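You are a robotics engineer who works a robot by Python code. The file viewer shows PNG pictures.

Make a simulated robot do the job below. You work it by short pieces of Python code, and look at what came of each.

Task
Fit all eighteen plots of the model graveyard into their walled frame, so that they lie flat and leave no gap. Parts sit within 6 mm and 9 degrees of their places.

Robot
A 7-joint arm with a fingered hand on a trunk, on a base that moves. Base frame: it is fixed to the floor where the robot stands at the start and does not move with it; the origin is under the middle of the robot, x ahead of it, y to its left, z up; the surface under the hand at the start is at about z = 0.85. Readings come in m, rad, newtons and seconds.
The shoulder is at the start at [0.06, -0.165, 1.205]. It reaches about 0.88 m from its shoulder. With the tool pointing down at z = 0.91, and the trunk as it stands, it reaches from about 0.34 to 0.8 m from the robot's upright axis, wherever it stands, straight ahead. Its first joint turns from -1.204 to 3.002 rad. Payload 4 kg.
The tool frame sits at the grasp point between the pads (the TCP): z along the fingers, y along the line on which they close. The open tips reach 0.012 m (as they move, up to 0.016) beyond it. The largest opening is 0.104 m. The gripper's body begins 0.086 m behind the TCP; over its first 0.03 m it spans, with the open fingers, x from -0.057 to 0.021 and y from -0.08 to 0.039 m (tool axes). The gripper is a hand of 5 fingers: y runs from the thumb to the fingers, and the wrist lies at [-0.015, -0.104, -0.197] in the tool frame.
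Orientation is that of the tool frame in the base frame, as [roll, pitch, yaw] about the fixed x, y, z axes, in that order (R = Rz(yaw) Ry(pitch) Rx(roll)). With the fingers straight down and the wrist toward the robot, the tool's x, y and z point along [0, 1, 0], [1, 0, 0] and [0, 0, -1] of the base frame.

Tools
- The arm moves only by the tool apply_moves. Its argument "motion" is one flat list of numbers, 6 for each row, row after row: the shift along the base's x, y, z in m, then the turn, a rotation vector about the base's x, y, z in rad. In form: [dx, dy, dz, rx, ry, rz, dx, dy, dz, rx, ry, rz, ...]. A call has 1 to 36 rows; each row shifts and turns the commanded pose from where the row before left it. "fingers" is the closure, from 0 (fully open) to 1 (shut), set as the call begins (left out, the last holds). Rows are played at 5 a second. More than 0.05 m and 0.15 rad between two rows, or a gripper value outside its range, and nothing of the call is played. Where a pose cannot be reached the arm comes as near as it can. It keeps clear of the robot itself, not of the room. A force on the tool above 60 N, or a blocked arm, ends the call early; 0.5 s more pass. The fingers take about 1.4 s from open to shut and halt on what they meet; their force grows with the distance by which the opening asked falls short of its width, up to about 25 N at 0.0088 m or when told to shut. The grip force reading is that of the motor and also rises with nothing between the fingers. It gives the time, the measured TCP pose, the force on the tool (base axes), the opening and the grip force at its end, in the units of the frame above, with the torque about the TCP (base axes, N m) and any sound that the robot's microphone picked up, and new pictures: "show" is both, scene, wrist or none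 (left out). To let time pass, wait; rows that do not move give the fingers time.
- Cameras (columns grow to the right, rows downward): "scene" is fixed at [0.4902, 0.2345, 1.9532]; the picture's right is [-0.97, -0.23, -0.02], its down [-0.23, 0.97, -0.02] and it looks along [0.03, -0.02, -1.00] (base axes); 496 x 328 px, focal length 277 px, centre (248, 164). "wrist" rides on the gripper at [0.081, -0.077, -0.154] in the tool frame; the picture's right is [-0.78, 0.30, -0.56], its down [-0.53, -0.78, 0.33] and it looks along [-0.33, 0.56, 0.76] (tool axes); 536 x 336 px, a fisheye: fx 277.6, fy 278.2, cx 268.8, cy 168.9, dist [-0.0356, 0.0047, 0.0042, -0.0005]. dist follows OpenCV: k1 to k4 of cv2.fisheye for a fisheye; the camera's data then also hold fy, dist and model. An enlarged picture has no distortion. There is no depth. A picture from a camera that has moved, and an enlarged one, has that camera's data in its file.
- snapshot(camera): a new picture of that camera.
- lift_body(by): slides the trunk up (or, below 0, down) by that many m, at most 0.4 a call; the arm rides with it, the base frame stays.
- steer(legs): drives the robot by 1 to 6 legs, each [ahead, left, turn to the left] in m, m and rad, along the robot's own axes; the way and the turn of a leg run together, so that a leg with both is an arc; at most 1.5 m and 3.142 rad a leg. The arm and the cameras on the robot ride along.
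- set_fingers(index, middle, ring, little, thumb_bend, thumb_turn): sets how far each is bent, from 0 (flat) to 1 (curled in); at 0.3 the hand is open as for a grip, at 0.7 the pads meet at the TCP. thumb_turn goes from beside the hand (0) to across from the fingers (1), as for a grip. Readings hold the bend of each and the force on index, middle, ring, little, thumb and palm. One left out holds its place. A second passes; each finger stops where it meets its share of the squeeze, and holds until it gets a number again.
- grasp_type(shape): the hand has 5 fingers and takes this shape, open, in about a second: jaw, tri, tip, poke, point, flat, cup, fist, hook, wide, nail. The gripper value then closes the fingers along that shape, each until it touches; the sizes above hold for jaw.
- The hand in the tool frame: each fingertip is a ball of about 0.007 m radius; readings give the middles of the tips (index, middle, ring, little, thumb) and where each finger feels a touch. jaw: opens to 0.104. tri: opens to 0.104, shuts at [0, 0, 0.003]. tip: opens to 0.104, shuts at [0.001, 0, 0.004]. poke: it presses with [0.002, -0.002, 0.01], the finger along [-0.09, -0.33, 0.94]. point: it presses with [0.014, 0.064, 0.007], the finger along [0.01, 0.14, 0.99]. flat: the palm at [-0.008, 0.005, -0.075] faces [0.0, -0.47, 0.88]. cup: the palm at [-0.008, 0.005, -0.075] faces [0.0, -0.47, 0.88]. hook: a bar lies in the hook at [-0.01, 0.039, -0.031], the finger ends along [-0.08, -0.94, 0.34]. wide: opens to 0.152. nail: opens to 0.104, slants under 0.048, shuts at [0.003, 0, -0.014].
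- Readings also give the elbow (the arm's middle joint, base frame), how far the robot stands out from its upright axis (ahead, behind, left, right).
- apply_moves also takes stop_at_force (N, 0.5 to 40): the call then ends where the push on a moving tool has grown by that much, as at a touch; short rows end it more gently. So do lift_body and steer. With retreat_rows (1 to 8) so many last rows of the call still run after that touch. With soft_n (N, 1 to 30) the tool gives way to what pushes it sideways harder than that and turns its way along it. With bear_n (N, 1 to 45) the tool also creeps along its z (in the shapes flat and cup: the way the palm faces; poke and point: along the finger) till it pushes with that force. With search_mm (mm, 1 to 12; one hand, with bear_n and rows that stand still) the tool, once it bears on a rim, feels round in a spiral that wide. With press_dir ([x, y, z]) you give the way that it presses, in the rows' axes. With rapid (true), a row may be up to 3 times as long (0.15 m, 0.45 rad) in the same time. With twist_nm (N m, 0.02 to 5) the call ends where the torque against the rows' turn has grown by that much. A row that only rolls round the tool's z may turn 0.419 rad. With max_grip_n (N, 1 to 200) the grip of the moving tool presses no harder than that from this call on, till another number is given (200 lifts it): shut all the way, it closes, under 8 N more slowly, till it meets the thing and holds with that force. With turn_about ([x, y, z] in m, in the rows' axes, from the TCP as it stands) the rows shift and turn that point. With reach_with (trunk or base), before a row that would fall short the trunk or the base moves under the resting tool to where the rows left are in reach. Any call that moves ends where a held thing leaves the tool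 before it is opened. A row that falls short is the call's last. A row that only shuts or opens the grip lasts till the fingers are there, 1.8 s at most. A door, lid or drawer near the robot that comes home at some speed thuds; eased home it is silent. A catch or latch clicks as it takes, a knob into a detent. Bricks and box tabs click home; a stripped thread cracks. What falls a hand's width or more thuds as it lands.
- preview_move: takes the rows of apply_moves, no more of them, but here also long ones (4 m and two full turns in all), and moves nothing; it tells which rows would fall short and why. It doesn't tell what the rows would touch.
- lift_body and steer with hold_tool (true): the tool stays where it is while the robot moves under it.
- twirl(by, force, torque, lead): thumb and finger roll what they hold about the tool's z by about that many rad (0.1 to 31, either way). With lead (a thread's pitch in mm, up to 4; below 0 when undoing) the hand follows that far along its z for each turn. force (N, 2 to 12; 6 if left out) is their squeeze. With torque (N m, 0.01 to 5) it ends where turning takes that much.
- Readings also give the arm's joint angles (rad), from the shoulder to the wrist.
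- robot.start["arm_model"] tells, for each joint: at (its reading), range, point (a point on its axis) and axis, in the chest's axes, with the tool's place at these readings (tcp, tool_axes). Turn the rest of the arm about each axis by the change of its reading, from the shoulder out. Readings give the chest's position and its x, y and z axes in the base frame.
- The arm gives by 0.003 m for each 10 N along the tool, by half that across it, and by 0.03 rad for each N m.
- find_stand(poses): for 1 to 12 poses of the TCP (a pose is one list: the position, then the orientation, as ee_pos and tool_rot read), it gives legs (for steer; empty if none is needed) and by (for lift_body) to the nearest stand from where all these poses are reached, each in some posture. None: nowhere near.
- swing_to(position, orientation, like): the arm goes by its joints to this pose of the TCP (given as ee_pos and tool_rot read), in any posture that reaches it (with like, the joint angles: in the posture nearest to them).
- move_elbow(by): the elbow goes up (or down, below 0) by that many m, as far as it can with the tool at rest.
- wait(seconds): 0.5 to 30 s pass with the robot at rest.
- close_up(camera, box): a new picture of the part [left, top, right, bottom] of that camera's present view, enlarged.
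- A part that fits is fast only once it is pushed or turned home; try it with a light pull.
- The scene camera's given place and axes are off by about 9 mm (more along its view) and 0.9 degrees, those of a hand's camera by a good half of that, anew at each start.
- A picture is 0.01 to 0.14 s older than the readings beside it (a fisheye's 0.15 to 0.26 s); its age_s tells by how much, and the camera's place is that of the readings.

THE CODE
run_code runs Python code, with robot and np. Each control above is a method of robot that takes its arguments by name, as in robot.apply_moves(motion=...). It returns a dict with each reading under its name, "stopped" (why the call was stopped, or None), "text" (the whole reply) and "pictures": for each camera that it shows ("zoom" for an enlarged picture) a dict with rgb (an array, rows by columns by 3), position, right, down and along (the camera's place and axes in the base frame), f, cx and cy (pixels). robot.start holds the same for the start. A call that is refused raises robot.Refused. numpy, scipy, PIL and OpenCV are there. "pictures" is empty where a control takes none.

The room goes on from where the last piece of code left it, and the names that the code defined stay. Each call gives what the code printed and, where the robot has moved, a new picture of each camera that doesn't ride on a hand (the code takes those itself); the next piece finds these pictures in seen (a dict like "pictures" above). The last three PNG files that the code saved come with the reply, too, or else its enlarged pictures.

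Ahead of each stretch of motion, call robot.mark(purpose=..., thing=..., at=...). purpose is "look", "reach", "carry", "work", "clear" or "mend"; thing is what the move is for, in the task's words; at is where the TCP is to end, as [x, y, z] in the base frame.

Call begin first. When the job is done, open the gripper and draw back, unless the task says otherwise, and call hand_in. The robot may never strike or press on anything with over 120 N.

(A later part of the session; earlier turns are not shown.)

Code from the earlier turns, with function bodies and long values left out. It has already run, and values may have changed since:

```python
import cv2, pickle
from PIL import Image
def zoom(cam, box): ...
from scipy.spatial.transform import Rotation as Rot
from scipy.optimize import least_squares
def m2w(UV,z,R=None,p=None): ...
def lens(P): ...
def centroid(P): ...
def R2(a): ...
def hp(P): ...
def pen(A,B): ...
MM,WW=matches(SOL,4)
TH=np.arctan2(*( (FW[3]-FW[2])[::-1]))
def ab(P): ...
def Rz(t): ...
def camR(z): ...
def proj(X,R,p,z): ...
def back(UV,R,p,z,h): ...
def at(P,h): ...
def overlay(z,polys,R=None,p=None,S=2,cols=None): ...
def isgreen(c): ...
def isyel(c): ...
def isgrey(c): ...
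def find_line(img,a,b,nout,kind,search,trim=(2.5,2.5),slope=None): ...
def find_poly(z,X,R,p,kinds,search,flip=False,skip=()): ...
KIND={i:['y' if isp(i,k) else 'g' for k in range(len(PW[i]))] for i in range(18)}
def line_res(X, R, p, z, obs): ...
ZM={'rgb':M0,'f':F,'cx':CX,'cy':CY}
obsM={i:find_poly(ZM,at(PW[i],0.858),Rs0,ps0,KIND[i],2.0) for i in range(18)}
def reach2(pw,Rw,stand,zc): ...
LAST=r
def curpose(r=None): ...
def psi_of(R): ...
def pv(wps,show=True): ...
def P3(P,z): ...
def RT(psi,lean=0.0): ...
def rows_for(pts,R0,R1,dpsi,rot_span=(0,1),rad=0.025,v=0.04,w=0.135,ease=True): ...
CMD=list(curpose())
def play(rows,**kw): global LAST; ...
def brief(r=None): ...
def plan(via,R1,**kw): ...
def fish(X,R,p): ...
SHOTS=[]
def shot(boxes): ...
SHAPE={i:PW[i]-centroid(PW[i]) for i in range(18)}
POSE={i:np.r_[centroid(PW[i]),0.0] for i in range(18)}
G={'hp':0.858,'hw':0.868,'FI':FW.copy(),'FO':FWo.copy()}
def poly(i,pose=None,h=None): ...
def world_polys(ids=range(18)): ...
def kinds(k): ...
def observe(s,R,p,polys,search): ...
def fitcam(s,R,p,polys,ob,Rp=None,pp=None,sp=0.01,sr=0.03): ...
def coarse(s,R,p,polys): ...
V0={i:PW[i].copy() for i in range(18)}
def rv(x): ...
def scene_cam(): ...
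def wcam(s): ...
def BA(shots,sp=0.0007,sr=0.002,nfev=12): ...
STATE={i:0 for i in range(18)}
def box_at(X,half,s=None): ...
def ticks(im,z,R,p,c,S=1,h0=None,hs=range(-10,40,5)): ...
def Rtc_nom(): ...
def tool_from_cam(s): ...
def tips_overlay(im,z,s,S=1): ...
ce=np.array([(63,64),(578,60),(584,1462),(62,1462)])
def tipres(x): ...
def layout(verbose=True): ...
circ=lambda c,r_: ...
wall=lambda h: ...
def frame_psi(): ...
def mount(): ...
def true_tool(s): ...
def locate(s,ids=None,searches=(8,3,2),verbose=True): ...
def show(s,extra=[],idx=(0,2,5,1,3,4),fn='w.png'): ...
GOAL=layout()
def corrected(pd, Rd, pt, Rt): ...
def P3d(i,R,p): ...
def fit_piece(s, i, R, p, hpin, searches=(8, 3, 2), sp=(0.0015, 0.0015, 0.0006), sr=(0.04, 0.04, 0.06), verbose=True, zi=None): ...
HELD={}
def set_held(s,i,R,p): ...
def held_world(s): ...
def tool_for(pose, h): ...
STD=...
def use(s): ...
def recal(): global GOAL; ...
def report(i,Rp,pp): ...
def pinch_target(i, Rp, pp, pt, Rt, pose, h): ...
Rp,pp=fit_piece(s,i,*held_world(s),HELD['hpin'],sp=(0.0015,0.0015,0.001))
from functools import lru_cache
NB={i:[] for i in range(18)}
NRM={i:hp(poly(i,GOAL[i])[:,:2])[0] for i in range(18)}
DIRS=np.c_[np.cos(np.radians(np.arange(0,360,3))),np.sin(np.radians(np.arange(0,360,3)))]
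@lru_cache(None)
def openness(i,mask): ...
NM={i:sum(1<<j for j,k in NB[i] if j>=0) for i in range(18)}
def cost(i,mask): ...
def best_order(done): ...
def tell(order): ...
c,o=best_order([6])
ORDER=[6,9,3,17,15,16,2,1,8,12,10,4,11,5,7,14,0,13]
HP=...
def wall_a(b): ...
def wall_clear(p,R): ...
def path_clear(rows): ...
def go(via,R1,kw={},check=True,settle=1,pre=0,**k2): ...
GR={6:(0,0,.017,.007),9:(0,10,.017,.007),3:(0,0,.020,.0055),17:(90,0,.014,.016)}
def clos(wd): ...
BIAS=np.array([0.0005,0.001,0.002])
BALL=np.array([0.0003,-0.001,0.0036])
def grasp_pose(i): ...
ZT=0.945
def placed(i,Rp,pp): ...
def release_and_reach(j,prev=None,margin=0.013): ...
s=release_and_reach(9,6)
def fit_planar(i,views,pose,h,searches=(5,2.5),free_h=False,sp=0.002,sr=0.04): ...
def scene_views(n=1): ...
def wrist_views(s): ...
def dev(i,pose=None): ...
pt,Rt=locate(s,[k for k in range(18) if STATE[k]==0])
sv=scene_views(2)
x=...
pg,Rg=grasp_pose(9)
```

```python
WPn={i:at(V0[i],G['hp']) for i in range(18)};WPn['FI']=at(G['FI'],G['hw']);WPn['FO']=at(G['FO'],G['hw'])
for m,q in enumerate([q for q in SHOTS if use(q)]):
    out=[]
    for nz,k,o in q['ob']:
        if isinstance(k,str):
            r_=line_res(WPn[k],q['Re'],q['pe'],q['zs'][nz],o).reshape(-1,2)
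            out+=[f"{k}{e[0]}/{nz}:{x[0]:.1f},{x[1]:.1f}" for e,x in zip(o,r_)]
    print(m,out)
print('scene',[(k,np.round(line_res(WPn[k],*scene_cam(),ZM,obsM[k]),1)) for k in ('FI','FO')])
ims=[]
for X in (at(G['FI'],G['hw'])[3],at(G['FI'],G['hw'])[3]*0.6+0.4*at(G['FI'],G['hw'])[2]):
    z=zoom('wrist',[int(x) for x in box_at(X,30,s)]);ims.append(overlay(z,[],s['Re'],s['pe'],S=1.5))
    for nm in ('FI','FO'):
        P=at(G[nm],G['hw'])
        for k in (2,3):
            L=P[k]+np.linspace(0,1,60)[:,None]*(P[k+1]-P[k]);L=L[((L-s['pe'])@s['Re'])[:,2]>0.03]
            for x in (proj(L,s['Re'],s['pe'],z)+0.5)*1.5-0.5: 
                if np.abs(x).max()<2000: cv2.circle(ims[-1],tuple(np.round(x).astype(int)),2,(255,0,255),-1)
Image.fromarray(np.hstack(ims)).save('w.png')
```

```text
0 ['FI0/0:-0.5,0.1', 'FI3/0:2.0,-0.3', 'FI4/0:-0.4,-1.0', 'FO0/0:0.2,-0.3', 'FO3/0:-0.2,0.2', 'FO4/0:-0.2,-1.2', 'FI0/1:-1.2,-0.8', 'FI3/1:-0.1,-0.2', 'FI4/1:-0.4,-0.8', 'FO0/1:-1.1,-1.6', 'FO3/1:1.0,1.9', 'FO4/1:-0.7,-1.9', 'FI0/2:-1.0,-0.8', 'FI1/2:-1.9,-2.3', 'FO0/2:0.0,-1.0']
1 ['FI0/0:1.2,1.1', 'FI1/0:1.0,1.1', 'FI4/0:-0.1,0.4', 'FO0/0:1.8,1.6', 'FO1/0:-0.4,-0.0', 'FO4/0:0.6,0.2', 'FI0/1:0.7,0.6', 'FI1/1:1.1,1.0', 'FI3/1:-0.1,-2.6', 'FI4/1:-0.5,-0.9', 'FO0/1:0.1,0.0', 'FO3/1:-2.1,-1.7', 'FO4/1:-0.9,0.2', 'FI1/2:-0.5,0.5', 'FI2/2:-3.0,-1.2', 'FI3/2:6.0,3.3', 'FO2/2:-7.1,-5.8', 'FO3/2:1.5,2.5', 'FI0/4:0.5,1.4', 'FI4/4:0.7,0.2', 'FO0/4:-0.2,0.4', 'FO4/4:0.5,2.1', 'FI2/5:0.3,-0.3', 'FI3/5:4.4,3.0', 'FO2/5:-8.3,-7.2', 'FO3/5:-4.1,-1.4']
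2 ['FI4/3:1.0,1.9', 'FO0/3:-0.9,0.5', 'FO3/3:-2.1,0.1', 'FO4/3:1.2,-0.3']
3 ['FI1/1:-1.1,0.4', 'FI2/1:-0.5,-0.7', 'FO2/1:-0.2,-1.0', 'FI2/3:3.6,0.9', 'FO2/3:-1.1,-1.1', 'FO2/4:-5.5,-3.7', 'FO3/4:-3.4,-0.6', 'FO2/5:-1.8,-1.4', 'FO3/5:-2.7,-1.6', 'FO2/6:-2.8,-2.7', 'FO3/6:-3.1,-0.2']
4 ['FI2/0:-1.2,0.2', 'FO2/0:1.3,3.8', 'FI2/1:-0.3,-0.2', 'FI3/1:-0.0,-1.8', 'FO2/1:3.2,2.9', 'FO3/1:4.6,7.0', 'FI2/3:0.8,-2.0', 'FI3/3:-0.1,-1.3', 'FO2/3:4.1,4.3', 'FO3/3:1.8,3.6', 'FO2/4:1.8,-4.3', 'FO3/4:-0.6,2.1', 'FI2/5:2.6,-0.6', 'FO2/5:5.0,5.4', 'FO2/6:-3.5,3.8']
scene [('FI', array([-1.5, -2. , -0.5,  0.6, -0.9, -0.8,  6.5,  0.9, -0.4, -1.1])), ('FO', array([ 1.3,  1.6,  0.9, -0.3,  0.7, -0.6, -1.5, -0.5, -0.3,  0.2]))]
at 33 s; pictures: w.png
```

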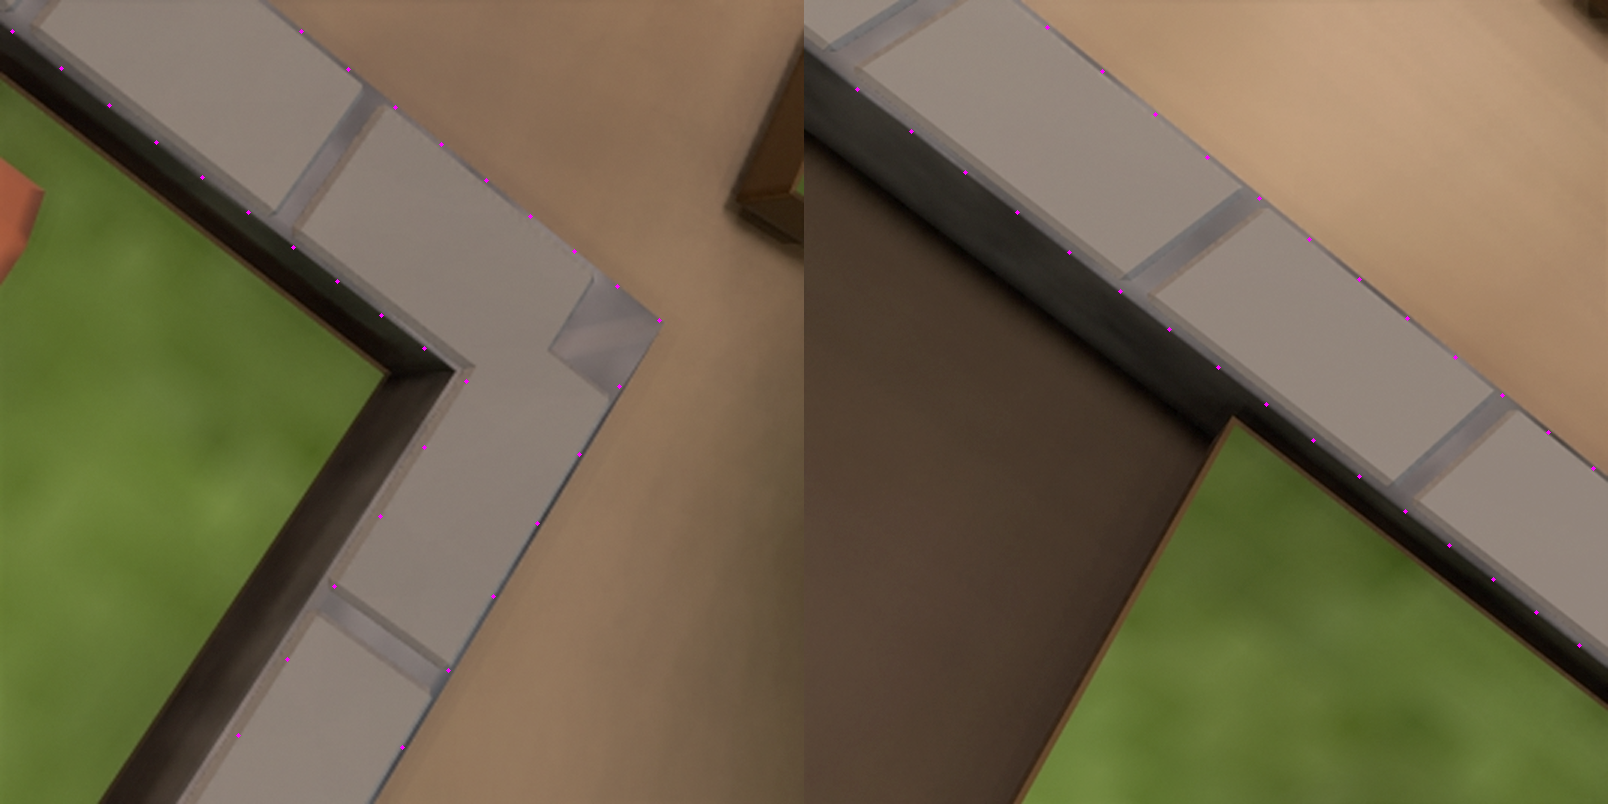

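```python
def observe(s,R,p,polys,search):
    ob=[]
    for n,z in enumerate(s['zs']):
        for k,X in polys.items():
            d=np.linalg.norm(X.mean(0)-p)
            if d>0.6 and not isinstance(k,str) and z['f']<1100: continue
            o=find_poly(z,X,R,p,kinds(k),search,flip=(k=='FI'))
            if o:
                mm={'FI':0.00022,'FO':0.0005}.get(k,0.00005);oo=[]
                for e in o:
                    Xw=back(e[1].mean(0),R,p,z,X[0,2])[0];dz=((Xw-p)@R)[2]
                    oo.append((e[0],e[1],np.hypot(e[2],mm*z['f']/dz),e[3]))
                ob.append((n,k,oo))
    return ob
for k,mm in (('FI',0.25),('FO',0.5)): obsM[k]=[(e[0],e[1],mm,e[3]) for e in obsM[k]]
def reobserve(q,se=3.5):
    WPq={i:at(V0[i],G['hp']) for i in range(18) if q['state'][i]==0};WPq['FI']=at(G['FI'],G['hw']);WPq['FO']=at(G['FO'],G['hw'])
    q['ob']=observe(q,q['Re'],q['pe'],WPq,se)
for it in range(2):
    for q in SHOTS:
        if use(q): reobserve(q)
    recal()
pt,Rt=locate(s,[k for k in range(18) if STATE[k]==0])
sv=scene_views(2)
for v,fh in ((sv,False),(wrist_views(s),True),(sv+wrist_views(s),True)):
    x,ne,md=fit_planar(6,v,POSE[6],G['hf'],free_h=fh);print(dev(6,x),(x[3]-G['hw'])*1000,(x[3]-G['hp'])*1000,ne,md)
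POSE[6]=x[:3]
def grip(j,s,force=6):
    pt,Rt=true_tool(s);pg,Rg=grasp_pose(j);e=Rg.T@(pt-pg)
    if max(abs(e[0])/0.0009,abs(e[1])/0.002,abs(e[2])/0.002)>1:
        pc,Rc=corrected(pg,Rt,pt,Rt);rows=[np.r_[pc-CMD[0],0,0,0]]+[np.zeros(6)]
        play(rows)
    r=play(np.zeros((1,6)),fingers=1.0,max_grip_n=force);brief();print(r['fingertips'][0],r['fingertips'][4],r.get('touch'))
    s=shot(STD);pt,Rt=locate(s,[k for k in range(18) if STATE[k]==0 and k!=j]);print('grasp error mm',np.round(Rg.T@(pt-pg)*1000,2))
    hp_=(pt+Rt@BALL)[2]-G['hp']
    Rp,pp=fit_piece(s,j,Rz(POSE[j][2]),P3(POSE[j],G['hp']),hp_,sr=(0.015,0.015,0.08),sp=(0.002,0.002,0.0004))
    set_held(s,j,Rp,pp);HELD['hpin']=hp_;STATE[j]=-1
    show(s,[P3d(j,Rp,pp)],idx=(6,3,4));return s
s=grip(9,s)
```

```text
it 5 med 0.34591137431664265 rms 0.6184873507374674
x  [  0.4092  14.1687  -2.922    5.9029  -1.1427  -8.9746  -3.0292  10.3538   5.3251   0.0339   2.3321  -9.2297 858.6435 873.4458]
sd [1.1275 1.3493 2.1813 1.5951 1.3422 2.2723 1.5278 1.1495 1.8256 0.4142 0.4639 0.9726 1.0741 1.0709]
[[ 0.45  0.87 -1.26 -0.07  0.1   0.68]
 [ 0.29 -0.43 -0.02  1.11 -0.13  0.56]
 [-0.45  0.91 -0.25 -0.4   0.38  0.54]
 [-0.51  0.75  1.16  0.3   0.49 -0.57]
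 [ 1.58  0.19 -0.36 -1.12 -0.87 -1.45]]
gaps mm [1.0335 1.126 ] rms 0.07671260351264843 max 0.20581166997397723
it 5 med 0.34896003225484357 rms 0.6178448497952089
x  [  0.412   14.1485  -2.8918   5.8758  -1.1472  -8.973   -3.0339  10.3222   5.2924   0.0395   2.3324  -9.2347 858.6385 873.4454]
sd [1.1277 1.35   2.1825 1.5959 1.3425 2.2729 1.5286 1.1494 1.8263 0.4142 0.4641 0.9729 1.0738 1.0707]
[[ 0.46  0.81 -1.24 -0.08  0.09  0.67]
 [ 0.32 -0.4  -0.02  1.12 -0.14  0.55]
 [-0.46  0.91 -0.25 -0.4   0.39  0.53]
 [-0.6   0.81  1.13  0.31  0.5  -0.54]
 [ 1.54  0.19 -0.35 -1.12 -0.88 -1.43]]
gaps mm [1.0333 1.1284] rms 0.07748621217010648 max 0.1932211561658617
loc n 140 med 0.43 cam-nom [-1.14 -0.89 -1.47] [ 0.1   0.01 -0.02] | tcp-cmd [-0.38  2.97  0.82] [0.29 0.03 0.01]
6:(-0.7,0.2,-0.4) -2.500000519459422 12.306888387932592 4 0.5903043460459214
6:(-1.3,0.3,-0.4) -3.3237043171256975 11.483184590266315 4 0.3902361633217344
6:(-1.2,0.4,-0.4) -3.555842763021455 11.251046144370559 4 1.1880696992245532
t=34.9 stop=None p=[0.5807 0.3371 0.8797] psi=97.8 err_mm=[0.1 1.9 1.3] err_deg=[ 0.17 -0.03  0.06] F=[-0.4, -0.4, 0.6] w=0.0012 ff=[6.0, 0.0, 0.0, 0.1, 6.0, 0.0] q=[0.408, 0.777, -0.675, 1.637, 1.286, -0.995, -1.044]
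[0.0018, 0.0064, 0.0057] [0.0004, -0.009, 0.0031] [[0.0017, 0.0025, 0.0049], None, None, None, [0.001, -0.0036, 0.0034]]
loc n 128 med 0.4 cam-nom [ 0.02  0.23 -0.52] [0.07 0.01 0.04] | tcp-cmd [-0.23  2.14  1.64] [ 0.27 -0.03 -0.04]
grasp error mm [ 0.01 -0.83 -0.83]
piece 9 edges [0, 1, 2, 3] of 4 n 28 med 0.27 max 1.3 drot [-0.74  0.58  2.34] dp [ 0.65 -0.1  -0.23] sd [0.15 0.11 0.08] [0.08 0.1  0.2 ]
at 35 s; pictures: scene, w.png
```

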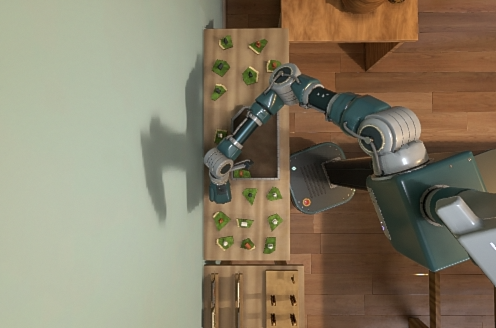

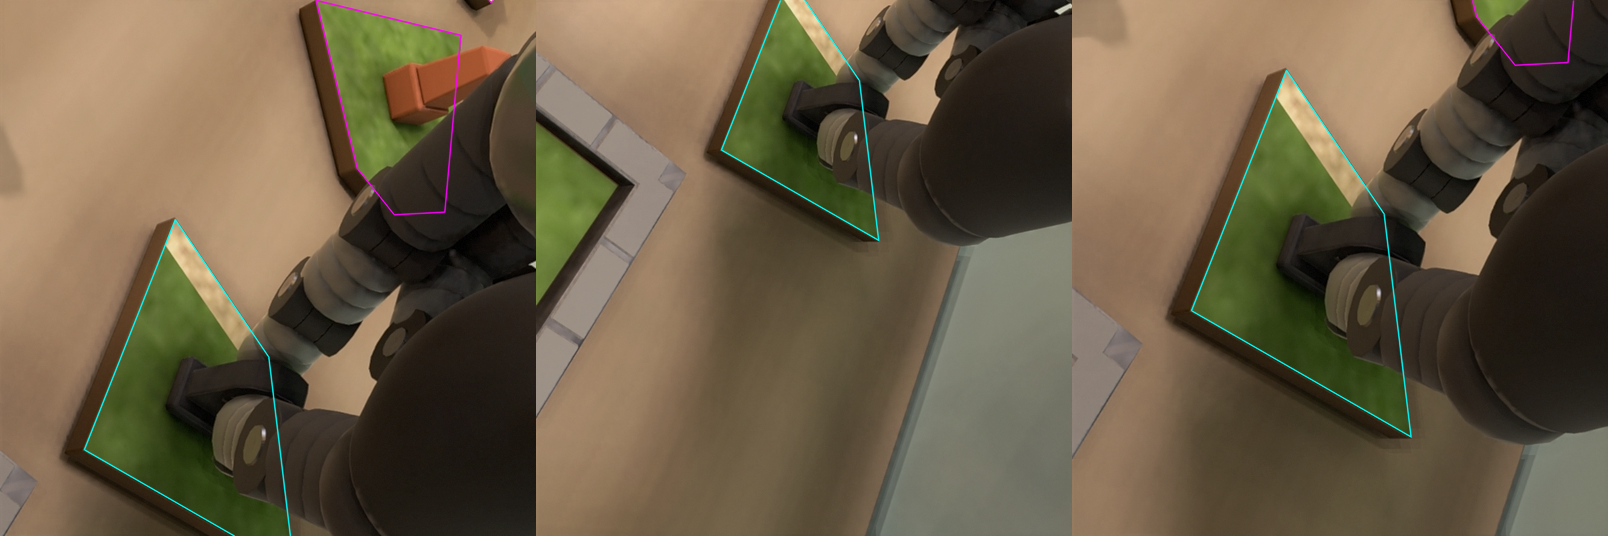

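```python
G['dz']=0.0032;G['hf']=G['hw']-G['dz']
LATE={13:0.12,14:0.2,7:0.2}
def packed(g=0.00082,gw=0.0007,verbose=True):
    n,c=hp(G['FI']);x0=np.concatenate([GOAL[i] for i in range(18)])
    def res(x):
        q={i:SHAPE[i]@R2(x[3*i+2]).T+x[3*i:3*i+2] for i in range(18)};H={i:hp(q[i]) for i in q};r=[]
        for i,k,j,l in MM:
            w=min(1,lens(q[i])[k]/0.02)*min(LATE.get(i,1),LATE.get(j,1))
            for (a,ka,b,kb) in ((i,k,j,l),(j,l,i,k)):
                P=q[b][[kb,(kb+1)%len(q[b])]];r+=list((P@H[a][0][ka]-H[a][1][ka]-g)*w*0.7)
        for i,k,w in WW:
            P=q[i][[k,(k+1)%len(q[i])]];r+=list((c[w]-P@n[w]-gw)*min(1,lens(q[i])[k]/0.02)*LATE.get(i,1))
        return np.array(r)*1000
    o=least_squares(res,x0,x_scale=1e-3);T={i:o.x[3*i:3*i+3].copy() for i in range(18)}
    if verbose: print('packed',' '.join(dev(i,T[i]) for i in ORDER))
    return T
TGT=packed()
def gaps(i,P):
    # separation (mm) of outline P of plot i from the walls and the placed plots
    n,c=hp(G['FI']);out={f'w{w}':(c[w]-(P@n[w]).max())*1000 for w in range(5)}
    for j in range(18):
        if j!=i and STATE[j]==1: out[j]=-pen(P,poly(j)[:,:2])*1000
    return {k:round(float(v),2) for k,v in out.items() if v<6}
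def mingap(i,pose):
    g=gaps(i,poly(i,pose)[:,:2]);return min(g.values()) if g else 6
def open_dir(i):
    m=sum(1<<j for j in range(18) if STATE[j]==1);o,k=openness(i,m&NM[i]);return o,DIRS[k]
def measure(i,boxes=None,quiet=False):
    s=shot(STD if boxes is None else boxes);pt,Rt=locate(s)
    Rp,pp=fit_piece(s,i,*held_world(s),HELD['hpin'],sp=(0.0015,0.0015,0.0007));set_held(s,i,Rp,pp)
    e=Rot.from_matrix(Rp@Rz(TGT[i][2]).T).as_rotvec();X=P3d(i,Rp,pp)
    print(f'plot {i} vs target: a,b mm',np.round(ab(pp[:2]-TGT[i][:2])*1000,2),'z',round((pp[2]-G['hf'])*1000,2),'lowest',round((X[:,2].min()-G['hf'])*1000,2),'rot deg',np.round(np.degrees(e),2),'gaps',gaps(i,X[:,:2]))
    s.update(Rp=Rp,pp=pp,pt=pt,Rt=Rt);show(s,[X],idx=(6,3,4,5,1,2));return s
def carry(i,d,h):
    pd,Rd=tool_for(TGT[i]+np.r_[d,0],h);pc=pd-BIAS
    robot.mark(purpose='carry',thing=f'plot {i}',at=[float(x) for x in tool_for(TGT[i],G['hf'])[0]])
    print('planned gap',mingap(i,TGT[i]+np.r_[d,0]))
    zt=max(G['hf']+0.036+0.008+0.008+(pd[2]-h),pc[2]+0.02)
    go([P3(CMD[0],zt),P3(pc,zt),pc],Rd,rot_span=(0.035,0.035),settle=2,rad=0.018)
    return measure(i)
o,d=open_dir(9);print(o,ab(d))
s=carry(9,d*0.008,G['hf']+0.004)
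```

```text
packed 6:(0.2,0.4,0.2) 9:(-0.1,0.3,-0.1) 3:(0.1,0.5,-0.1) 17:(0.1,0.6,0.2) 15:(-0.0,0.7,-0.1) 16:(0.1,0.8,-0.1) 2:(0.1,0.9,0.1) 1:(-0.1,0.8,0.1) 8:(0.0,1.0,0.1) 12:(0.1,1.1,0.1) 10:(-0.2,1.0,-0.0) 4:(-0.0,1.2,-0.0) 11:(-0.1,1.3,-0.1) 5:(0.0,1.3,0.2) 7:(0.1,0.6,0.3) 14:(0.1,0.4,-0.1) 0:(-0.1,1.5,-0.2) 13:(0.1,0.7,0.0)
0.6912744646029503 [ 0.6926 -0.7213]
planned gap 6
[19 rows, wall 30] t=39.5 stop=None p=[0.4239 0.22   0.8963] psi=-2.5 err_mm=[2.  0.4 2.4] err_deg=[-0.44  0.01  0.05] F=[0.3, 0.1, -0.6] w=0.0001 ff=[6.2, 0.0, 0.0, 0.0, 6.3, 0.0] q=[-0.311, 0.476, -0.557, 2.342, -0.456, -1.644, 0.96]
loc n 134 med 0.57 cam-nom [-0.4  -0.08  0.92] [ 0.15 -0.02  0.07] | tcp-cmd [1.18 1.94 2.15] [-0.18  0.01  0.04]
piece 9 edges [0, 1, 2, 3] of 4 n 28 med 0.29 max 2.3 drot [0.31 2.89 0.6 ] dp [ 0.03  1.35 -0.23] sd [0.11 0.14 0.08] [0.1  0.11 0.22]
plot 9 vs target: a,b mm [ 5.89 -3.47] z 3.94 lowest 2.65 rot deg [0.12 2.9  0.65] gaps {'w2': 4.03}
at 40 s; pictures: scene, w.png
```

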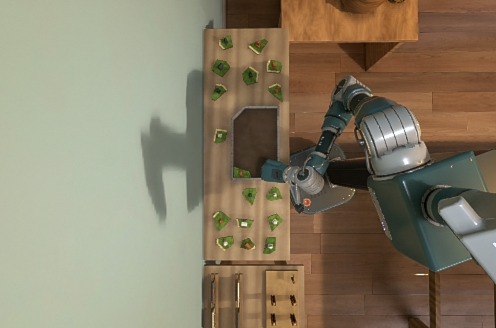

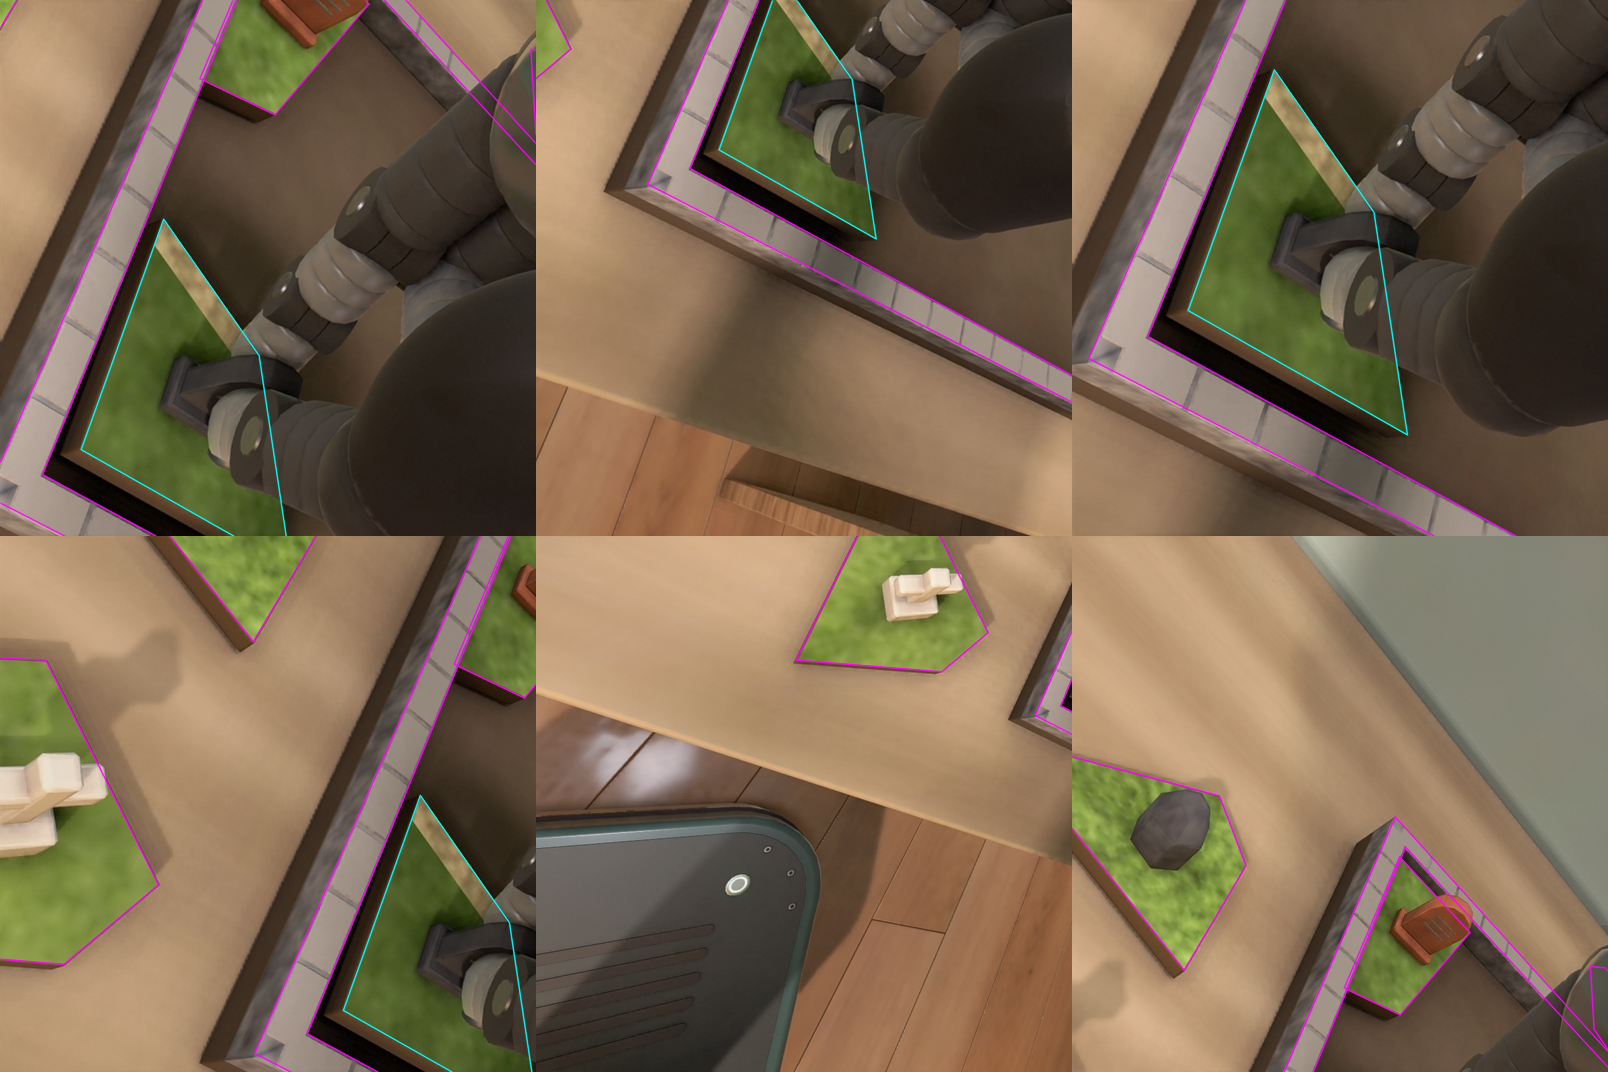

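```python
def step(i,s,d,dz,level=True,force=4,v=0.005,via=None,dth=0.0):
    pose=TGT[i]+np.r_[d,np.radians(dth)]
    if level: pd,Rd=tool_for(pose,G['hf']+dz)
    else: pd,Rd=pinch_target(i,s['Rp'],s['pp'],s['pt'],s['Rt'],pose,G['hf']+dz)
    pc,Rc=corrected(pd,Rd,s['pt'],s['Rt'])
    pts=[pc] if via is None else [pc+via,pc]
    go(pts,Rc,v=v,settle=2,rad=0.002,kw=dict(stop_at_force=force),check=False,rot_span=(0,0 if via is None else float(np.linalg.norm(via))));print('mean F',LAST.get('mean force'))
    return measure(i)
s=step(9,s,d*0.0012,0.0015)
```

```text
[5 rows, wall 216] t=40.7 stop=None p=[0.4151 0.223  0.8922] psi=-3.0 err_mm=[-0.2  2.   0.7] err_deg=[ 0.11 -0.21  0.12] F=[-0.1, 0.0, -0.5] w=0.0001 ff=[6.3, 0.1, 0.0, 0.0, 6.2, 0.0] q=[-0.335, 0.464, -0.602, 2.33, -0.56, -1.62, 1.005]
mean F [-0.36, 0.05, -0.21]
loc n 122 med 0.69 cam-nom [ 0.85  0.64 -0.77] [0.2  0.04 0.02] | tcp-cmd [1.72 3.28 1.29] [ 0.22 -0.22  0.12]
piece 9 edges [0, 1, 2, 3] of 4 n 28 med 0.46 max 2.0 drot [ 0.74  1.09 -0.17] dp [ 0.7  -1.15 -0.31] sd [0.11 0.14 0.08] [0.13 0.12 0.24]
plot 9 vs target: a,b mm [ 1.92 -0.53] z 0.34 lowest -0.28 rot deg [ 1.15  0.86 -0.09] gaps {'w1': 2.82, 'w2': 1.19}
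at 41 s; pictures: scene, w.png
```

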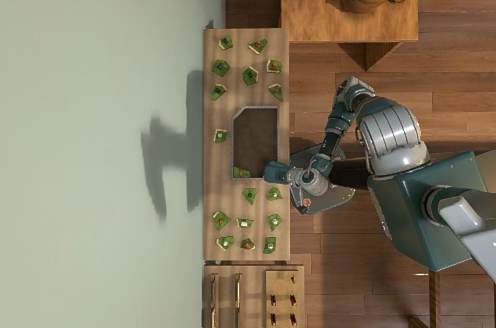

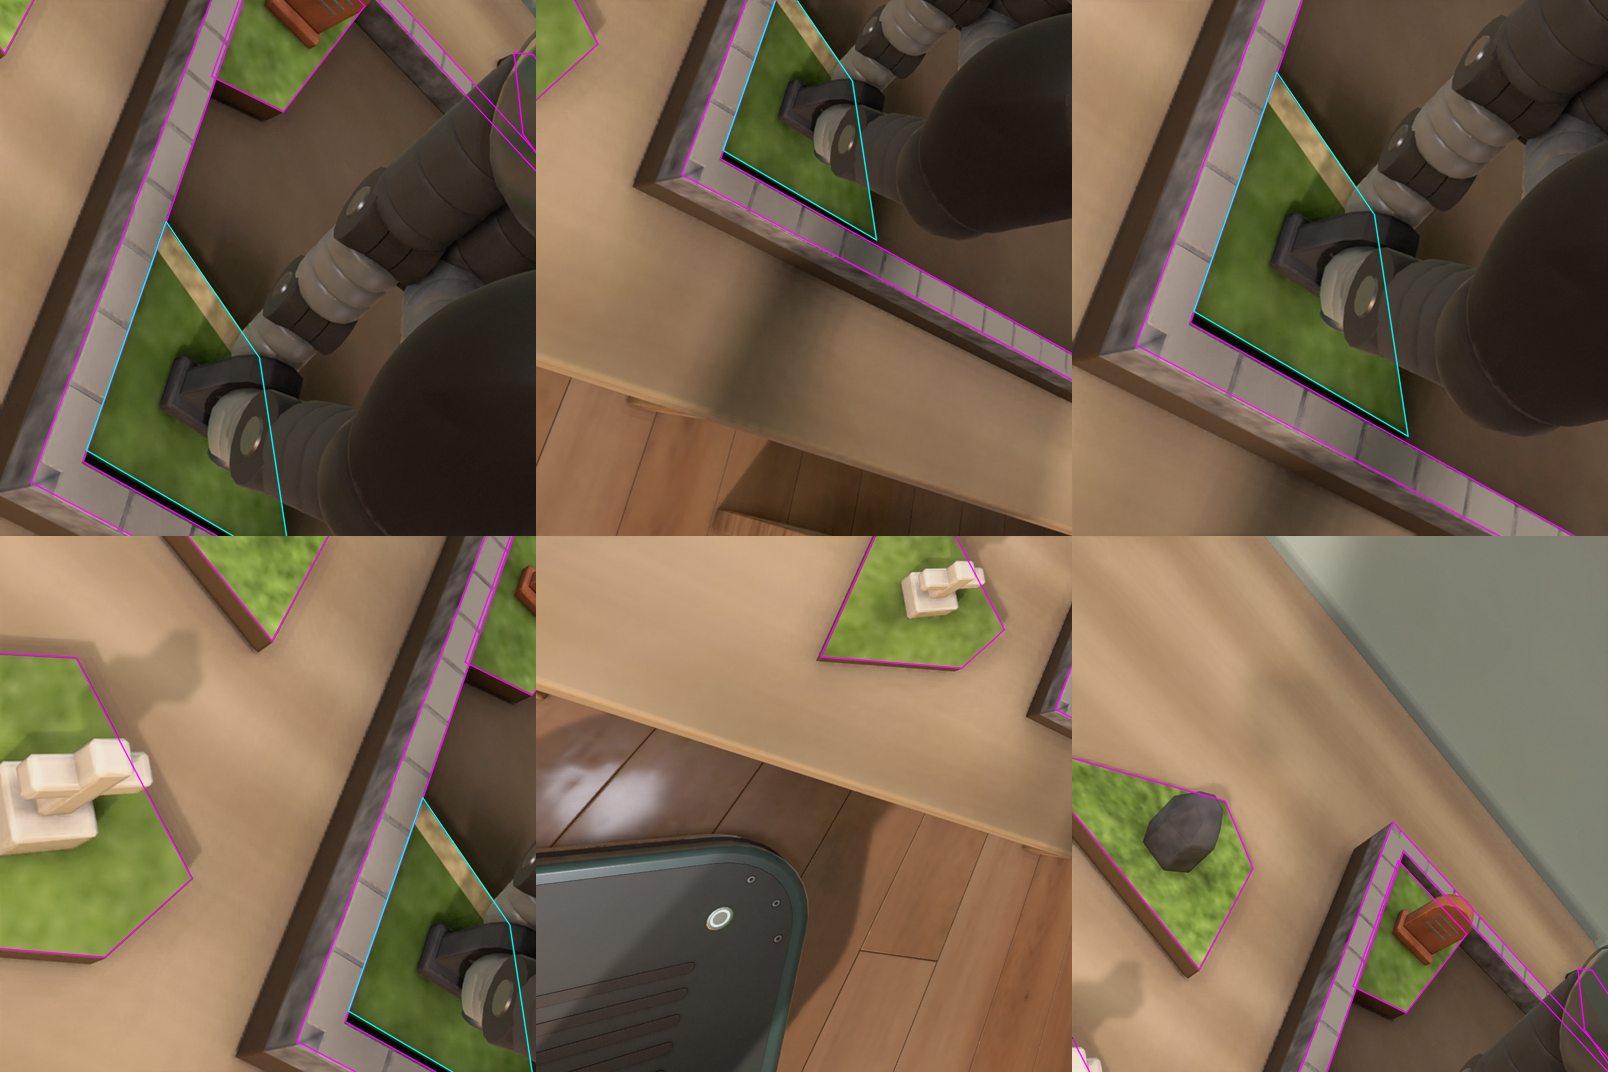

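```python
_find_poly=find_poly
def find_poly(z,X,R,p,kinds,search,flip=False,skip=()):
    skip=list(skip)
    if kinds[0]!='w' and X[:,2].min()<G['hw']+0.0005:
        n,c=hp(G['FI'])
        if (n@X.mean(0)[:2]-c).max()<0:
            for k in range(len(X)):
                E=X[[k,(k+1)%len(X)]];m=E.mean(0);q=m+(p-m)*max(0,G['hw']+0.0003-m[2])/(p[2]-m[2])
                if (n@q[:2]-c).max()>-0.0004 and ((n@(q-m)[:2])[(n@q[:2]-c).argmax()]>0): skip.append(k)
    return _find_poly(z,X,R,p,kinds,search,flip,skip)
def remeasure(i,s):
    pt,Rt=locate(s)
    Rp,pp=fit_piece(s,i,*held_world(s),HELD['hpin'],sp=(0.0015,0.0015,0.0007));set_held(s,i,Rp,pp)
    e=Rot.from_matrix(Rp@Rz(TGT[i][2]).T).as_rotvec();X=P3d(i,Rp,pp)
    print(f'plot {i} vs target: a,b mm',np.round(ab(pp[:2]-TGT[i][:2])*1000,2),'z',round((pp[2]-G['hf'])*1000,2),'lowest',round((X[:,2].min()-G['hf'])*1000,2),'rot deg',np.round(np.degrees(e),2),'gaps',gaps(i,X[:,:2]))
    s.update(Rp=Rp,pp=pp,pt=pt,Rt=Rt);show(s,[X],idx=(6,3,4));return s
def measure(i): return remeasure(i,shot(STD))
s=remeasure(9,s)
s=step(9,s,-d*0.0002,-0.0003,level=False,v=0.003)
```

```text
loc n 120 med 0.65 cam-nom [ 0.83  0.68 -0.77] [0.19 0.04 0.02] | tcp-cmd [1.7  3.28 1.3 ] [ 0.21 -0.22  0.12]
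piece 9 edges [0, 2, 3] of 4 n 20 med 0.32 max 1.2 drot [-2.3  -1.09 -1.12] dp [-0.38  1.58 -0.11] sd [0.61 0.37 0.31] [0.36 0.62 0.63]
plot 9 vs target: a,b mm [2.07 0.33] z 0.25 lowest -0.23 rot deg [-1.15 -0.25 -1.22] gaps {'w1': 2.25, 'w2': -0.08}
[5 rows, wall 222] t=41.9 stop=None p=[0.4142 0.2222 0.8935] psi=-1.8 err_mm=[0.9 2.3 2.6] err_deg=[-0.36 -0.18  0.09] F=[0.0, 0.0, -0.9] w=0.0001 ff=[6.3, 0.0, 0.0, 0.1, 6.3, 0.0] q=[-0.342, 0.476, -0.607, 2.335, -0.559, -1.611, 0.997]
mean F [0.2, 0.34, 0.1]
loc n 120 med 0.64 cam-nom [0.29 1.21 0.14] [0.1  0.   0.04] | tcp-cmd [1.92 2.76 1.4 ] [-0.21 -0.19  0.15]
piece 9 edges [2, 3] of 4 n 12 med 0.17 max 0.3 drot [ 0.69  0.32 -0.45] dp [ 0.03  0.22 -0.03] sd [1.5  0.93 1.46] [0.84 1.02 0.63]
plot 9 vs target: a,b mm [-0.06 -0.49] z -0.23 lowest -0.73 rot deg [-0.9   0.09 -0.41] gaps {'w1': 0.64, 'w2': 1.04}
at 42 s; pictures: scene, w.png
```

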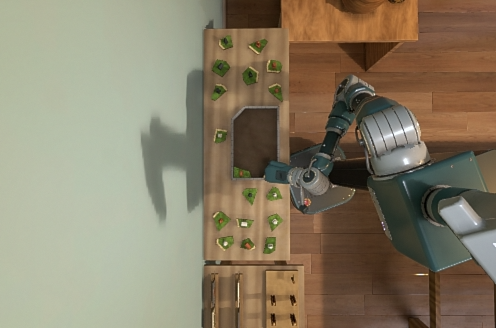

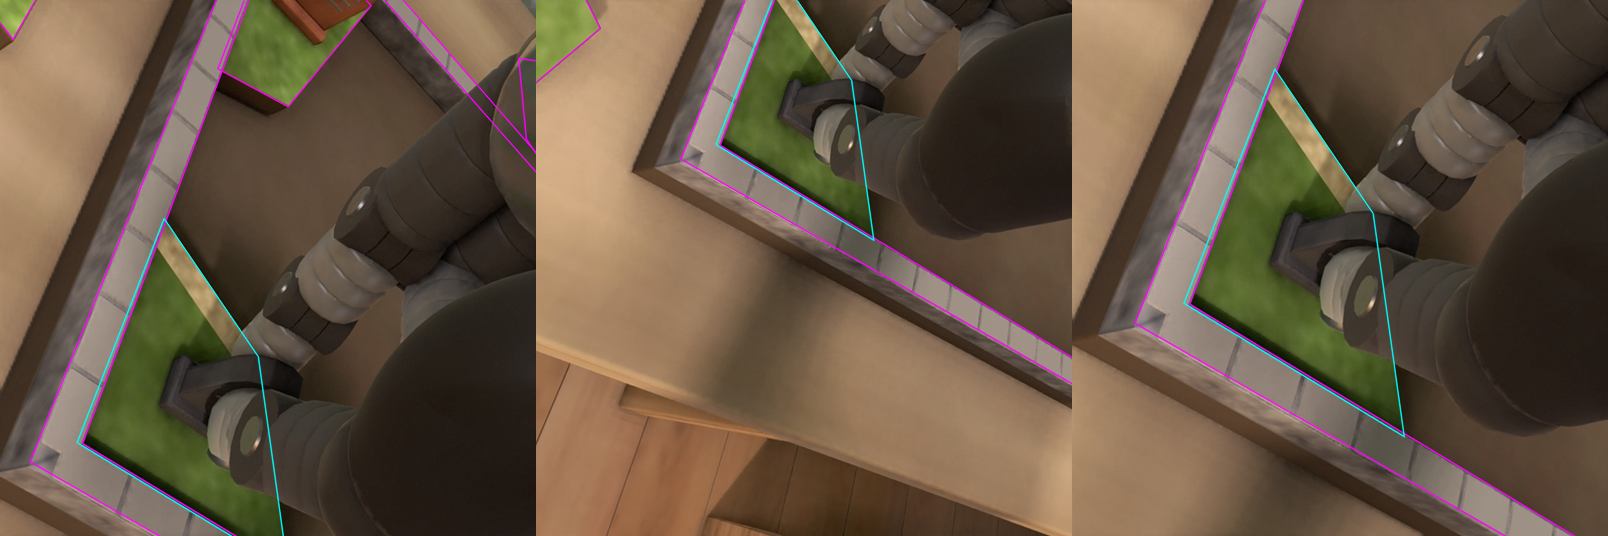

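```python
def crop_ticks(q,nz,i,half=0.03,out=400,pose=None):
    z=q['zs'][nz];c=centroid(V0[i]);X=np.r_[c,G['hp']+0.012];uv=proj(X,q['Re'],q['pe'],z)[0];dz=((X-q['pe'])@q['Re'])[2]
    # re-aim a virtual camera at the stone, upright
    al=(X-q['pe'])/np.linalg.norm(X-q['pe']);ri=np.cross(al,[0,0,1.]);ri/=np.linalg.norm(ri);dn=np.cross(al,ri);Rv=np.c_[ri,dn,al]
    zv={'f':out/2*np.linalg.norm(X-q['pe'])/half,'cx':out/2,'cy':out/2}
    K=lambda z:np.array([[z['f'],0,z['cx']],[0,z['f'],z['cy']],[0,0,1]])
    Hm=K(zv)@Rv.T@q['Re']@np.linalg.inv(K(z))
    im=cv2.warpPerspective(z['rgb'],Hm,(out,out),flags=cv2.INTER_CUBIC);im=(255*(im/255.)**0.7).astype(np.uint8)
    ticks(im,zv,Rv,q['pe'],c,hs=range(0,40,5));cv2.putText(im,f'{i} el={np.degrees(np.arcsin(-al[2])):.0f} az={np.degrees(np.arctan2(al[1],al[0])-TH):.0f}',(5,20),0,0.6,(255,255,255),2);return im
U=[q for q in SHOTS if use(q)]
ims=[crop_ticks(U[2],5,3),crop_ticks(U[2],0,1),crop_ticks(U[4],0,11),crop_ticks(U[2],2,4),crop_ticks(U[3],0,13),crop_ticks(U[4],2,13),crop_ticks(U[4],2,16),crop_ticks(U[4],0,14),crop_ticks(U[4],2,15),crop_ticks(U[4],0,10),crop_ticks(U[2],2,7),crop_ticks(U[3],0,12)]
Image.fromarray(np.vstack([np.hstack(ims[k:k+4]) for k in (0,4,8)])).save('a.png')
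```

```text
at 42 s; pictures: a.png
```

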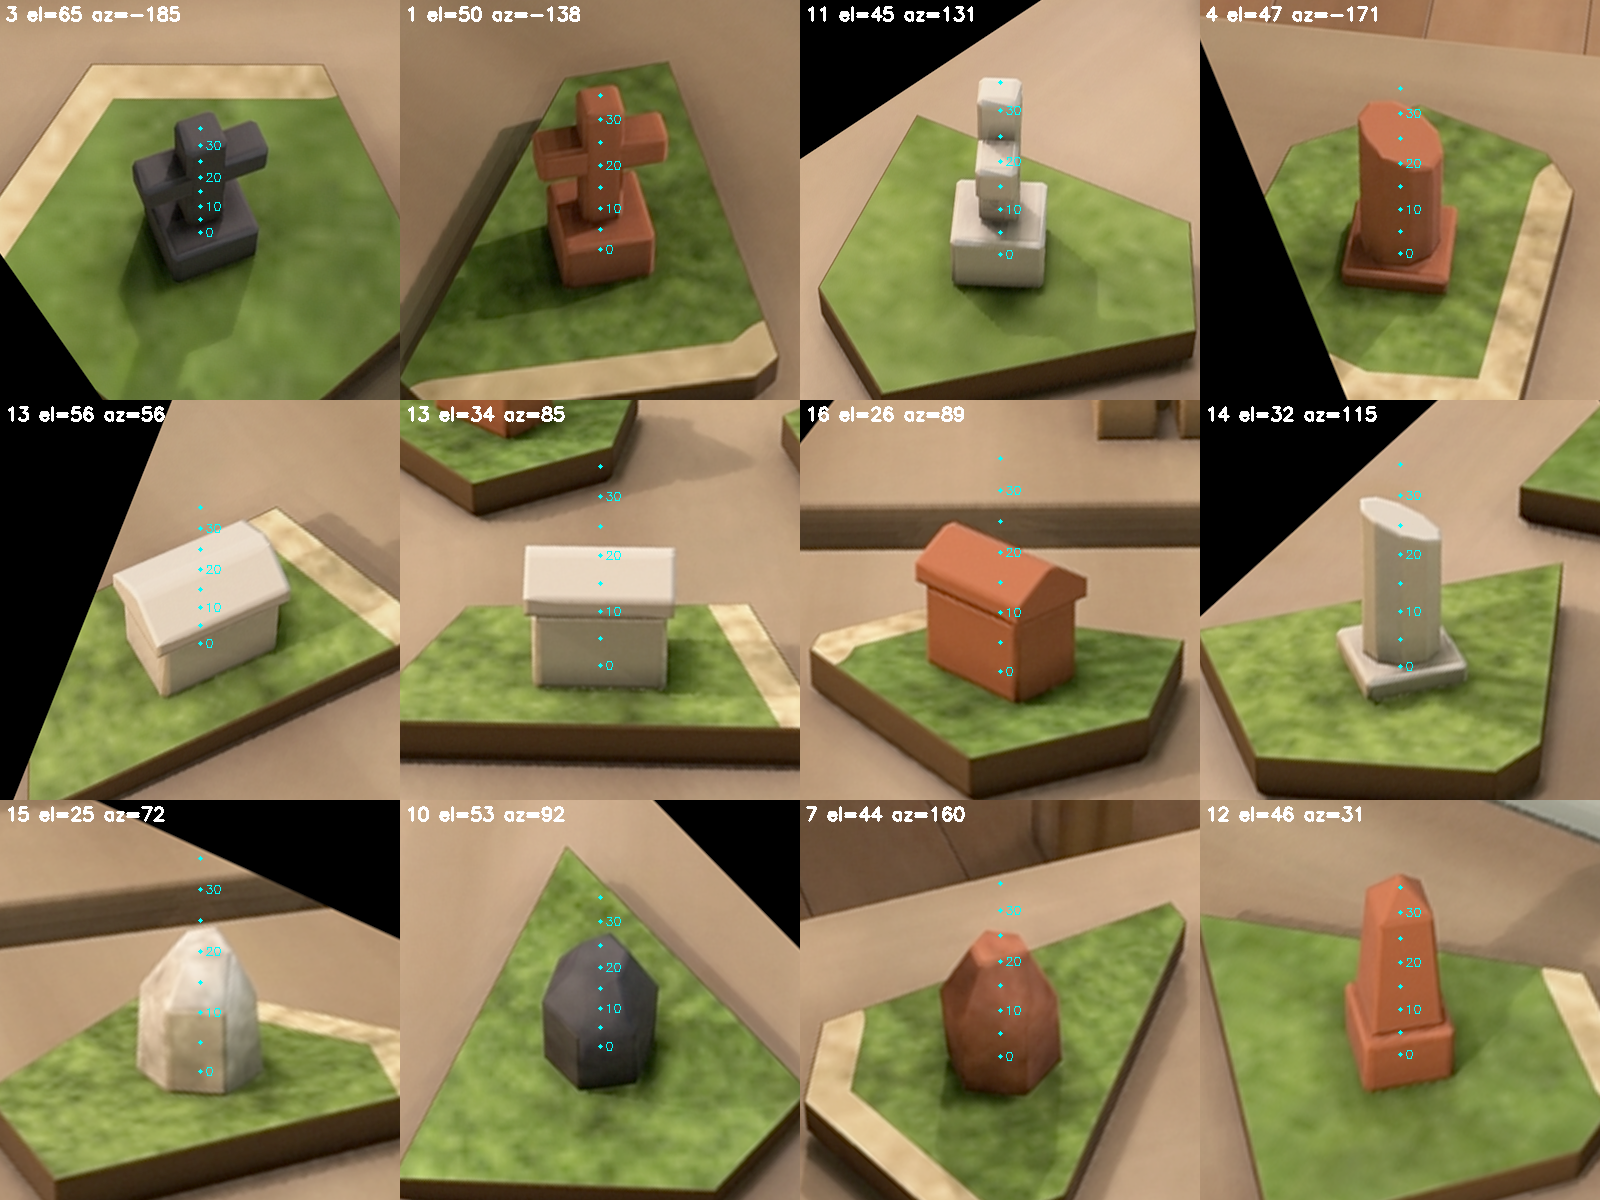

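```python
GR.update({3:(0,0,.022,.006),1:(0,0,.022,.006),15:(60,0,.0105,.017),10:(0,0,.0105,.017),7:(0,10,.0105,.017),
 16:(0,0,.0105,.0225),2:(0,10,.0105,.0225),13:(0,0,.0105,.0225),8:(0,12,.02,.010),12:(-90,10,.02,.010),0:(0,0,.02,.010),4:(0,0,.016,.012),5:(-20,10,.016,.012),14:(45,0,.016,.012),11:(90,0,.024,.02)})
def release_and_reach(j,prev=None,margin=0.013):
    pg,Rg=grasp_pose(j);pc=pg-BIAS+[0,0,0.002 if GR[j][2]<0.012 else 0]
    if prev is not None:
        robot.mark(purpose='clear',thing=f'plot {prev}',at=[float(x) for x in CMD[0]])
        play(np.zeros((1,6)),fingers=clos(GR[prev][3]+0.009))
    robot.mark(purpose='reach',thing=f'plot {j}',at=[float(x) for x in pg])
    go([P3(CMD[0],ZT),P3(pc,ZT-0.005),pc],Rg,rot_span=(0.035,0.04),settle=2,kw=dict(fingers=clos(GR[j][3]+margin)),rad=0.018)
    s=shot(STD);pt,Rt=locate(s,[k for k in range(18) if STATE[k]==0 or k!=prev and STATE[k]==1]);e=Rg.T@(pt-pg);print('grasp error in tool axes mm',np.round(e*1000,2))
    return s
def survey(s=None,fn='a.png'):
    sv=scene_views(2);out=[]
    for i in range(18):
        if STATE[i]==1:
            x,ne,md=fit_planar(i,sv,POSE[i],G['hf'],searches=(3,2))
            ok=ne>=min(4,len(SHAPE[i])) and md<1.5
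            if ok: POSE[i]=x[:3]
            d=ab(x[:2]-TGT[i][:2])*1000;out.append(f'{i}:({d[0]:.1f},{d[1]:.1f},{np.degrees(x[2]-TGT[i][2]):.1f}){"" if ok else "?"}')
    print('survey vs target',' '.join(out))
    ims=[overlay(sv[k][0],[poly(i,h=G['hf']) for i in range(18) if STATE[i]==1],*scene_cam(),S=2) for k in (0,2)]
    Image.fromarray(np.vstack([ims[0][:339],ims[1]])).save(fn)
BIAS=np.array([0.0007,0.002,0.0016])
placed(9,s['Rp'],s['pp'])
s=release_and_reach(3,9);show(s,idx=(6,3,4));survey()
```

```text
Traceback (most recent call last):
  File "code41", line 26, in <module>
    s=release_and_reach(3,9);show(s,idx=(6,3,4));survey()
  File "code41", line 10, in release_and_reach
    go([P3(CMD[0],ZT),P3(pc,ZT-0.005),pc],Rg,rot_span=(0.035,0.04),settle=2,kw=dict(fingers=clos(GR[j][3]+margin)),rad=0.018)
    ~~^^^^^^^^^^^^^^^^^^^^^^^^^^^^^^^^^^^^^^^^^^^^^^^^^^^^^^^^^^^^^^^^^^^^^^^^^^^^^^^^^^^^^^^^^^^^^^^^^^^^^^^^^^^^^^^^^^^^^^^
  File "code33", line 19, in go
    if 'every row is in reach' not in o['text']: raise RuntimeError(o['text'])
                                                 ^^^^^^^^^^^^^^^^^^^^^^^^^^^^^
RuntimeError: would fall short: row 3, 4, 5, 6, 7 (row 3: joint 4 at its end (1 is at the shoulder); short by 0.025 m and 0.017 rad; another posture of the arm reaches the last pose; with reach_with the robot looks for a place from which the rows are in reach)
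fingertips at the last pose, as now bent (base frame): [[0.594, -0.12, 0.88], [0.581, -0.137, 0.932], [0.587, -0.152, 0.94], [0.592, -0.163, 0.947], [0.567, -0.135, 0.881]]
at 44 s; pictures: scene
```

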